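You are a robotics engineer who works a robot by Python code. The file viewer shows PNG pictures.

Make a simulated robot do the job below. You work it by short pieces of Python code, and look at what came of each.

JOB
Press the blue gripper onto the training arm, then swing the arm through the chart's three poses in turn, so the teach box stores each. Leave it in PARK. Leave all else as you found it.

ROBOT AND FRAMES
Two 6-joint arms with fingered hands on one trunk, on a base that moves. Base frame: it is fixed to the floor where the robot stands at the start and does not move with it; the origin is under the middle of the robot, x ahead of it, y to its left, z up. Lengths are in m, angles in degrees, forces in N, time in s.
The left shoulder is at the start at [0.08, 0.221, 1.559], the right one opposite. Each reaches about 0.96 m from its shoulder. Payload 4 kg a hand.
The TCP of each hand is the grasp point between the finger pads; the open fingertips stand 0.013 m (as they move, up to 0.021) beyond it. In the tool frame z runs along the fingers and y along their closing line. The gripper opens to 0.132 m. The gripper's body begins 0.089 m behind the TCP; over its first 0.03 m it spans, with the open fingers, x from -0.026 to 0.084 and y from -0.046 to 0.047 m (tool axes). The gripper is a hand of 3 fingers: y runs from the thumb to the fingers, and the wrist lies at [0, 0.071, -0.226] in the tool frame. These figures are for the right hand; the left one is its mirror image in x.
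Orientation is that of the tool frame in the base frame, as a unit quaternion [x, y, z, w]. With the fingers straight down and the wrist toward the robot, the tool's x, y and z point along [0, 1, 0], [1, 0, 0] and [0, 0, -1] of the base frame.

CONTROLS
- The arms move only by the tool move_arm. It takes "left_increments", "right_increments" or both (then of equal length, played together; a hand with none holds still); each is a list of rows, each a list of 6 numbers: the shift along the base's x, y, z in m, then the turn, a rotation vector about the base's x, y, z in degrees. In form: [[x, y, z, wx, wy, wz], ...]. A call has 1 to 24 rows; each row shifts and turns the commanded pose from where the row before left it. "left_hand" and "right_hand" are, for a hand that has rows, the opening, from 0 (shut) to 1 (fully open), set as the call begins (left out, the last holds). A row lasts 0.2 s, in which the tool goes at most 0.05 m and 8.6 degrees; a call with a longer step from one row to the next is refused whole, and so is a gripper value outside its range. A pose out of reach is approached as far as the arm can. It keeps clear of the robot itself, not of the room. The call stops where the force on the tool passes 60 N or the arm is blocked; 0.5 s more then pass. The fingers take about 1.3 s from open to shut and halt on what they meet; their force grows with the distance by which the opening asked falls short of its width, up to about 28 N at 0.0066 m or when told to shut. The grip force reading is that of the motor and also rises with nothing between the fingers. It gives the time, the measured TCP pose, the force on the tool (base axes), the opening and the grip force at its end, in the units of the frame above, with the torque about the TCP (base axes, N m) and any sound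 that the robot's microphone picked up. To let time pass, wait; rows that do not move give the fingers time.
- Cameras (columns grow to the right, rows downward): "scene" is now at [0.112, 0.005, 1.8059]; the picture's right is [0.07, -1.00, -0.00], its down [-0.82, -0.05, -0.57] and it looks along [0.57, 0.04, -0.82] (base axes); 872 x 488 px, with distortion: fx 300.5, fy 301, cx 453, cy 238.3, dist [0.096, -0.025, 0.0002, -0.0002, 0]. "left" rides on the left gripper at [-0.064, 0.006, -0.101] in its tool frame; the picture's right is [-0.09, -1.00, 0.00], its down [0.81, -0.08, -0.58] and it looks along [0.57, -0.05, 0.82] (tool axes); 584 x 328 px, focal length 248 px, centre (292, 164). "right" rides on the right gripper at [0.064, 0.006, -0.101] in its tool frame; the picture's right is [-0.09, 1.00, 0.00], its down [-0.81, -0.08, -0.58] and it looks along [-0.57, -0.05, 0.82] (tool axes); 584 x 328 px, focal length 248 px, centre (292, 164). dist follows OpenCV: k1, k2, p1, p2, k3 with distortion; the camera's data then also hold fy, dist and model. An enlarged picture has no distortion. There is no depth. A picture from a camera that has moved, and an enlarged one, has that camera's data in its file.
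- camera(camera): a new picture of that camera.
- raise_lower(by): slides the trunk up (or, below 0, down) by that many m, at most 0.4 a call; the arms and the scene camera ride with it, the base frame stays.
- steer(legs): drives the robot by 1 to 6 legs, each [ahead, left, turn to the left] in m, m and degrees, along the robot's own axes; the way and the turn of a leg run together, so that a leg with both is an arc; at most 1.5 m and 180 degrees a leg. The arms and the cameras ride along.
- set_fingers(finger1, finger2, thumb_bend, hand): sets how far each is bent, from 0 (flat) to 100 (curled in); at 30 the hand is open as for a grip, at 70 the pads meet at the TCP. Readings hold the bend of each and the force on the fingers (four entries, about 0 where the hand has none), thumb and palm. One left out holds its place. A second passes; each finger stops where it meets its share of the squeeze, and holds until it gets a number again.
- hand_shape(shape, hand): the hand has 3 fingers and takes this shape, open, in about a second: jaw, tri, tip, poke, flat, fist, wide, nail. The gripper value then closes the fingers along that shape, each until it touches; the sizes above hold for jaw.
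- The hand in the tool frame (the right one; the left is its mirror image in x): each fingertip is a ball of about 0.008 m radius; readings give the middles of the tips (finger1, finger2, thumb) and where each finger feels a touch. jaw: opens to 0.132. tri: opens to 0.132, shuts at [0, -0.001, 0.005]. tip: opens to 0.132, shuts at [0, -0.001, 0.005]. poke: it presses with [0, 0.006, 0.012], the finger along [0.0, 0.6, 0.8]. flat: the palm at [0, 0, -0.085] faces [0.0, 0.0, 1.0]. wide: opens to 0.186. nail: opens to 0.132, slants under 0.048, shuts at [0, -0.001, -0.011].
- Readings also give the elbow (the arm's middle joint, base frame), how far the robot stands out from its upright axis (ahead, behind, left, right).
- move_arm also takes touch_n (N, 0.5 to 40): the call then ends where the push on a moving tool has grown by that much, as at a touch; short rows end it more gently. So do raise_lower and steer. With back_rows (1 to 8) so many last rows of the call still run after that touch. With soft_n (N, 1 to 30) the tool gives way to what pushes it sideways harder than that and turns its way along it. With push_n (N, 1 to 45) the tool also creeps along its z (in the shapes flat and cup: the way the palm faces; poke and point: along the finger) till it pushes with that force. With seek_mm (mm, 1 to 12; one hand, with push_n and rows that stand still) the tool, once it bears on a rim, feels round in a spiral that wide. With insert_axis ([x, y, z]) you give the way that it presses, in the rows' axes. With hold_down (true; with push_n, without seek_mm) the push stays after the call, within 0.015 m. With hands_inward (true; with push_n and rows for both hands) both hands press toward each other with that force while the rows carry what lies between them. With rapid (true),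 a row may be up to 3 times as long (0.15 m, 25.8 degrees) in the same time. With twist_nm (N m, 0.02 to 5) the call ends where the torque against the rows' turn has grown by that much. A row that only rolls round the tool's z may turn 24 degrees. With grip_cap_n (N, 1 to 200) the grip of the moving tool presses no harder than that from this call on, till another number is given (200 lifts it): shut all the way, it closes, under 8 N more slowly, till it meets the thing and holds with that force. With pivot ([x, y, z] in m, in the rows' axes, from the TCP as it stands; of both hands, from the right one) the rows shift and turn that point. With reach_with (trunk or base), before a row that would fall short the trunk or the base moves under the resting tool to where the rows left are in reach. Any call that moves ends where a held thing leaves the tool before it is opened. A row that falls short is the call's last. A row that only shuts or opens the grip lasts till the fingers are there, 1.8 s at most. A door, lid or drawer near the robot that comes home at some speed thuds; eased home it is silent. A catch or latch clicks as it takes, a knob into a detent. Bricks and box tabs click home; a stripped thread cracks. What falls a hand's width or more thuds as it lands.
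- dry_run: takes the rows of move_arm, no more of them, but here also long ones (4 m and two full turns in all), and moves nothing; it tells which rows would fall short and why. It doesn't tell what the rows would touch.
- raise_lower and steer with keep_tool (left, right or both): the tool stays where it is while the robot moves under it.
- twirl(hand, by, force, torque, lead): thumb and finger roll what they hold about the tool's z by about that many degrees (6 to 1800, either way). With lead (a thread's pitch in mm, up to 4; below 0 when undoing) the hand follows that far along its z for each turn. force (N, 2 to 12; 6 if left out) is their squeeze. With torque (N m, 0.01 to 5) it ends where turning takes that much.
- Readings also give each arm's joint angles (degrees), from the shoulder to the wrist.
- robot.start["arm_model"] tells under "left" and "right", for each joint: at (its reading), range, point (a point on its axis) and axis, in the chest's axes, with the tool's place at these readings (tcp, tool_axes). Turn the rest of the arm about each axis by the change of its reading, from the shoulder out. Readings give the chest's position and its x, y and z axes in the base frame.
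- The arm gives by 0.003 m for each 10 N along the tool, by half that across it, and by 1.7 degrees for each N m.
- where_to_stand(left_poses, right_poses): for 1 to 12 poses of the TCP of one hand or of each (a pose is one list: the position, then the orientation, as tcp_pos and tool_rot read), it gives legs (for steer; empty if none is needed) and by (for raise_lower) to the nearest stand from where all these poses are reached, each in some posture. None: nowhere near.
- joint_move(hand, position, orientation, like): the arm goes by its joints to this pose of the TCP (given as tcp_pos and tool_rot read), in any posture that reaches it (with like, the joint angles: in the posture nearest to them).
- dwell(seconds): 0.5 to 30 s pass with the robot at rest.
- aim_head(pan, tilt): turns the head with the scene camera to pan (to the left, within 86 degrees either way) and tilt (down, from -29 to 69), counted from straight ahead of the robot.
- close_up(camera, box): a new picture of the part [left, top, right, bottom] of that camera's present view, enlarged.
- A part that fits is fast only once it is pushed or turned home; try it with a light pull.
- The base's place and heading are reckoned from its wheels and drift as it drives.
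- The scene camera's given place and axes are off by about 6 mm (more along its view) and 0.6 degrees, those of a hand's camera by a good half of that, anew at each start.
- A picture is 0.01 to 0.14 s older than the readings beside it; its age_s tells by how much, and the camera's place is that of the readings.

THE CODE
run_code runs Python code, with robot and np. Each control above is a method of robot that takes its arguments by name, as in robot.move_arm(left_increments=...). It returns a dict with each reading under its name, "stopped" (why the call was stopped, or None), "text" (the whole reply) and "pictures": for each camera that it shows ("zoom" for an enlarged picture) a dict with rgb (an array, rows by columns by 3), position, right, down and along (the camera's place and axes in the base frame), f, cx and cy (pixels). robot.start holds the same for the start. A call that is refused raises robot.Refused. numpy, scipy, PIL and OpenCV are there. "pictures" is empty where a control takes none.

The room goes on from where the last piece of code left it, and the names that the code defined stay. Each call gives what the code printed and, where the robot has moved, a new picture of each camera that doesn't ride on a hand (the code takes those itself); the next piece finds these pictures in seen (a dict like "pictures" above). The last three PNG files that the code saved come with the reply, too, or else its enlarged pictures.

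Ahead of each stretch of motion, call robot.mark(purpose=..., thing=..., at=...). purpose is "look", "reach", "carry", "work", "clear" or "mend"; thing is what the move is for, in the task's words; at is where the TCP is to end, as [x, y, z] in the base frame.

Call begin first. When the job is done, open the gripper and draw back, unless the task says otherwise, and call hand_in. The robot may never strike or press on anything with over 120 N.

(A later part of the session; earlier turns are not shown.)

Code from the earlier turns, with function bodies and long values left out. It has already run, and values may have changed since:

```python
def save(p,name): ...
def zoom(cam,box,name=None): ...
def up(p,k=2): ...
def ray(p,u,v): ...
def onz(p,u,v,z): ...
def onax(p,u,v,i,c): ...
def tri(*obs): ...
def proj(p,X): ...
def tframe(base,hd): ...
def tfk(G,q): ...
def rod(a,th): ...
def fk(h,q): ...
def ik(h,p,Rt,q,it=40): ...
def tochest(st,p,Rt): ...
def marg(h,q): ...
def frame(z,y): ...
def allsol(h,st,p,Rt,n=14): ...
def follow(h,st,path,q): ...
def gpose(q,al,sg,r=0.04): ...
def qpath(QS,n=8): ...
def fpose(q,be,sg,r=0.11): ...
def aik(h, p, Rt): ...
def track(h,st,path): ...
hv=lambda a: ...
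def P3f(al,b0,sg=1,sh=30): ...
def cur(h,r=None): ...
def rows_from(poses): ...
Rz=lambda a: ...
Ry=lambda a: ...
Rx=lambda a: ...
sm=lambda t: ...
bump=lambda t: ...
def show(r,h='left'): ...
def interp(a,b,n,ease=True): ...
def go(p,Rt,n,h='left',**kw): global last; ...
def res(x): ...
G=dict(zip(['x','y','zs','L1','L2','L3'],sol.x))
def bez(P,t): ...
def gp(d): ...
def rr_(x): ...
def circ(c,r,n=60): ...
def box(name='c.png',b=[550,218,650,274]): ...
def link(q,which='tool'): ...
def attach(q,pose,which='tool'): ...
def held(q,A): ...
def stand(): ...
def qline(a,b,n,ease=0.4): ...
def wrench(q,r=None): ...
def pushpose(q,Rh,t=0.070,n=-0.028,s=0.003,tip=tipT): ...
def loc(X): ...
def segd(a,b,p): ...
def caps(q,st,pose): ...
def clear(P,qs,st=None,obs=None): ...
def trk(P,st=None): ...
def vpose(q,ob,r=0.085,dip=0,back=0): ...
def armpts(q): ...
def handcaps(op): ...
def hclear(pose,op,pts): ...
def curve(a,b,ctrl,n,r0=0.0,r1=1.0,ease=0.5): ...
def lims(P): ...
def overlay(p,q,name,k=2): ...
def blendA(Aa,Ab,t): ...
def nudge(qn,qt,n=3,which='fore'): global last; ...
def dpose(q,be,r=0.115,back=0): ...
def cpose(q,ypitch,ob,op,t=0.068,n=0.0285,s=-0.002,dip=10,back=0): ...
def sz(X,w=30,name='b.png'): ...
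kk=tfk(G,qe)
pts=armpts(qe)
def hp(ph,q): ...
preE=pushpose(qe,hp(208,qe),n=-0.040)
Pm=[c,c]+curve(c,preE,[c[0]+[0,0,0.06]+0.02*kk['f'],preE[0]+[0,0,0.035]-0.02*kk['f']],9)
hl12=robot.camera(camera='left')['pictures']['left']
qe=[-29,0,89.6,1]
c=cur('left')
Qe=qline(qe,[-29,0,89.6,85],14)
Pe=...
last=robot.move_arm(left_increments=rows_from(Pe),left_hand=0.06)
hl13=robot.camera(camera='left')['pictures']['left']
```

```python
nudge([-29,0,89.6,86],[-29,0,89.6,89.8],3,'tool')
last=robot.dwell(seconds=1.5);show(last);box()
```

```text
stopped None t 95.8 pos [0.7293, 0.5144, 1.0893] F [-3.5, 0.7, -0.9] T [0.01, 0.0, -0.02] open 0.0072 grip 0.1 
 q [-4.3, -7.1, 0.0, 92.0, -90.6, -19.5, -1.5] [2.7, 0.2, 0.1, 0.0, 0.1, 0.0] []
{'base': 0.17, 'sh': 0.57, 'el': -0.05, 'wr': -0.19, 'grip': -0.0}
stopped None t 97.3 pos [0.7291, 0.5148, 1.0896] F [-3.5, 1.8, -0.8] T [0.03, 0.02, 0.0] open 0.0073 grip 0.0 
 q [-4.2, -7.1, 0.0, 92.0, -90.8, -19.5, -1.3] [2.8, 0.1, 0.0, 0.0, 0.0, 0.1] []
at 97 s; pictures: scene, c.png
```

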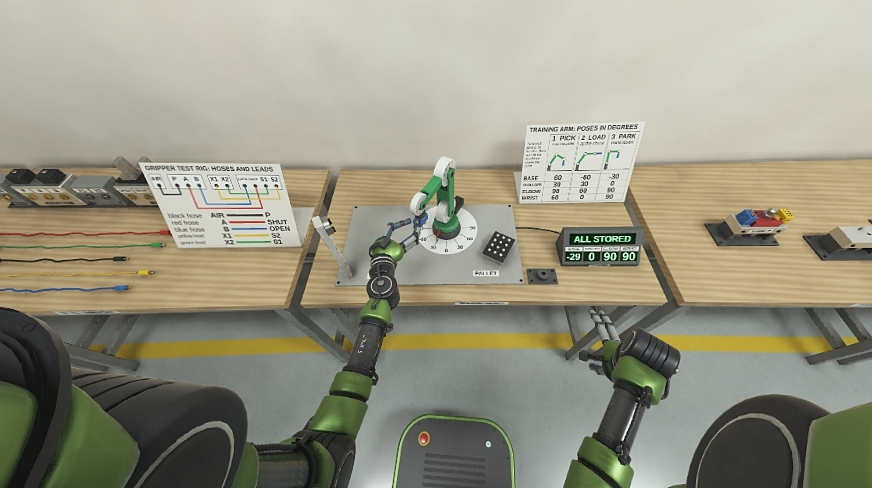

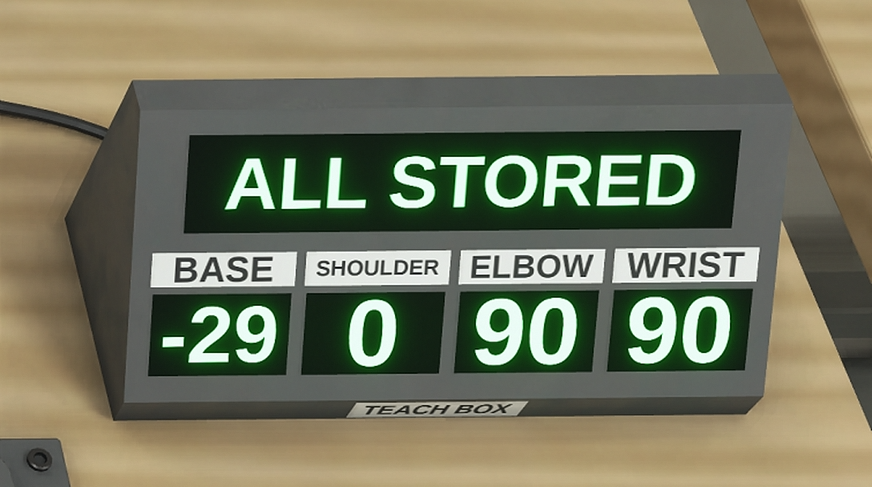

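```python
c=cur('left');kk=tfk(G,[-29,0,90,90])
a=(c[0]+0.03*kk['f']+[0,0,0.004],c[1]);e=(np.array([0.56,0.56,1.13]),Rz(10)@hp(245,[-29,0,90,90]))
P1=interp(c,a,2,False);P2=curve(a,e,[a[0]+0.06*kk['f']+[0,0,0.015]],7)
m,qs=trk(P1+P2);print(m,qs[::2].round(),clear(P1+P2,qs),lims(P2))
d=robot.dry_run(left_increments=rows_from(P1+P2[1:]))['text'];print(d)
assert 'short' not in d and clear(P1+P2,qs).min()>0.04
robot.mark(purpose='clear',thing='training arm',at=list(map(float,e[0])))
last=robot.move_arm(left_increments=rows_from(P1));show(last)
last=robot.move_arm(left_increments=rows_from(P2),left_hand=1.0);show(last)
hl14=robot.camera(camera='left')['pictures']['left'];up(hl14).save('a.png');box();s9=zoom('scene',[310,140,570,295],'b.png')
```

```text
18.27664909107608 [[ -4.  -7.  91. -90. -20.  -2.]
 [ -2. -11.  96. -89. -18.  -3.]
 [ -2. -13. 100. -79. -19. -15.]
 [ -3. -19. 110. -61. -26. -36.]
 [ -5. -26. 121. -54. -36. -46.]
 [ -9. -31. 129. -53. -45. -50.]] [0.084 0.084 0.085 0.085 0.089 0.092 0.09  0.092 0.101 0.114 0.125] (np.float64(0.027), np.float64(3.5))
every row is in reach
left fingertips at the last pose, as now bent (base frame): [[0.557, 0.548, 1.118], [0.567, 0.545, 1.14], [0.567, 0.571, 1.13]]
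stopped None t 98.4 pos [0.7029, 0.5272, 1.0934] F [0.2, 0.3, 0.0] T [-0.03, -0.01, -0.01] open 0.008 grip 0.1 
 q [-2.2, -11.3, 0.0, 96.6, -90.1, -17.4, -2.3] [0.1, 0.1, 0.1, 0.0, 0.0, 0.1] []
stopped None t 101.3 pos [0.5615, 0.5583, 1.1323] F [-0.2, 0.1, -0.3] T [-0.01, -0.04, 0.0] open 0.1314 grip 0.1 
 q [-8.8, -31.4, 0.0, 129.3, -53.1, -45.2, -49.9] [0.0, 0.0, 0.0, 0.1, 0.0, 0.0] []
at 101 s; pictures: scene, a.png, c.png, b.png
```

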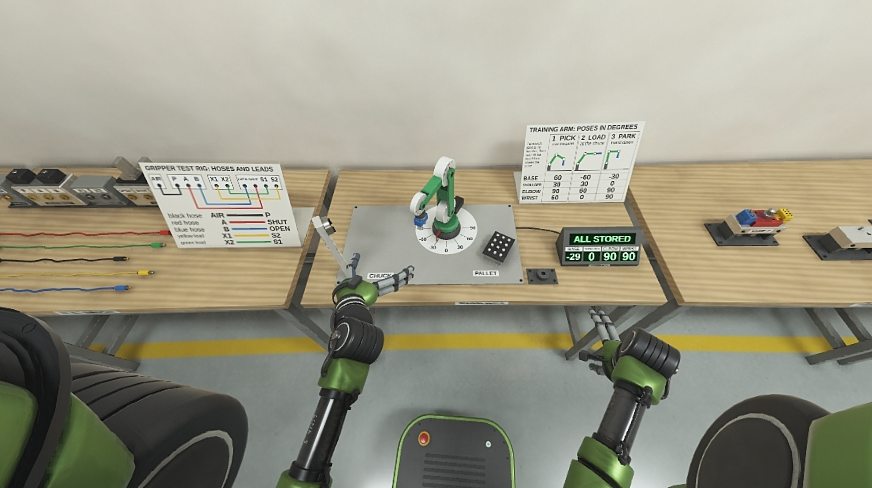

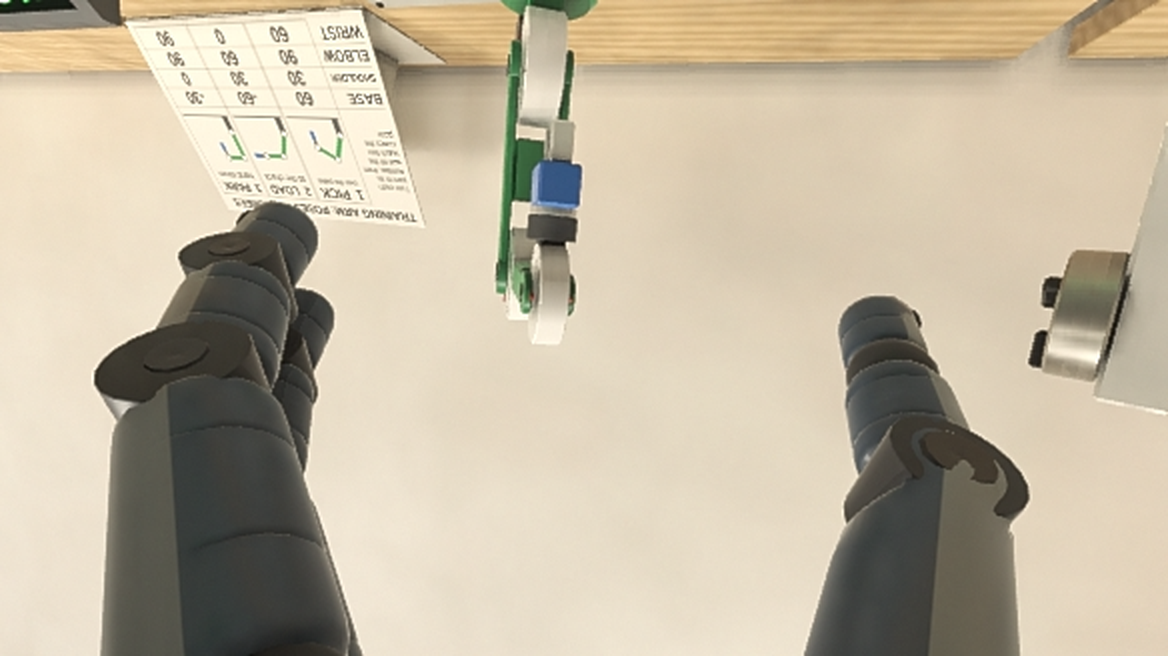

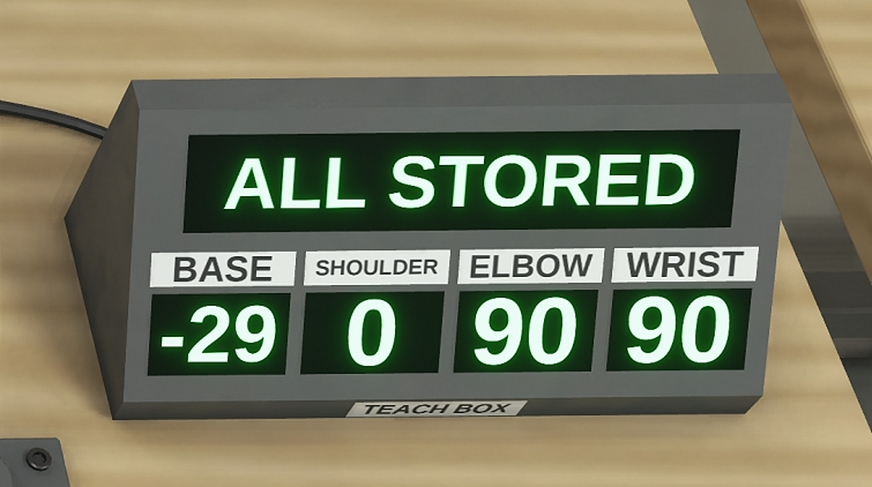

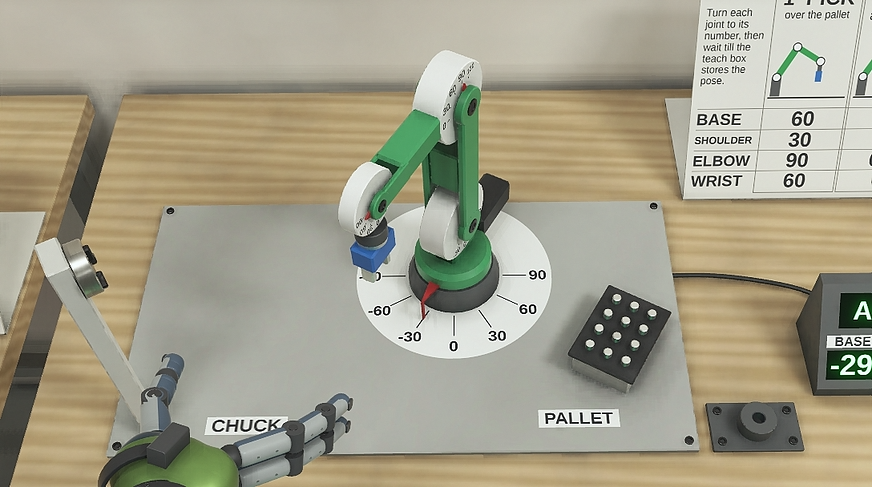

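Request:
hand_in()

```text
Handed in.
```

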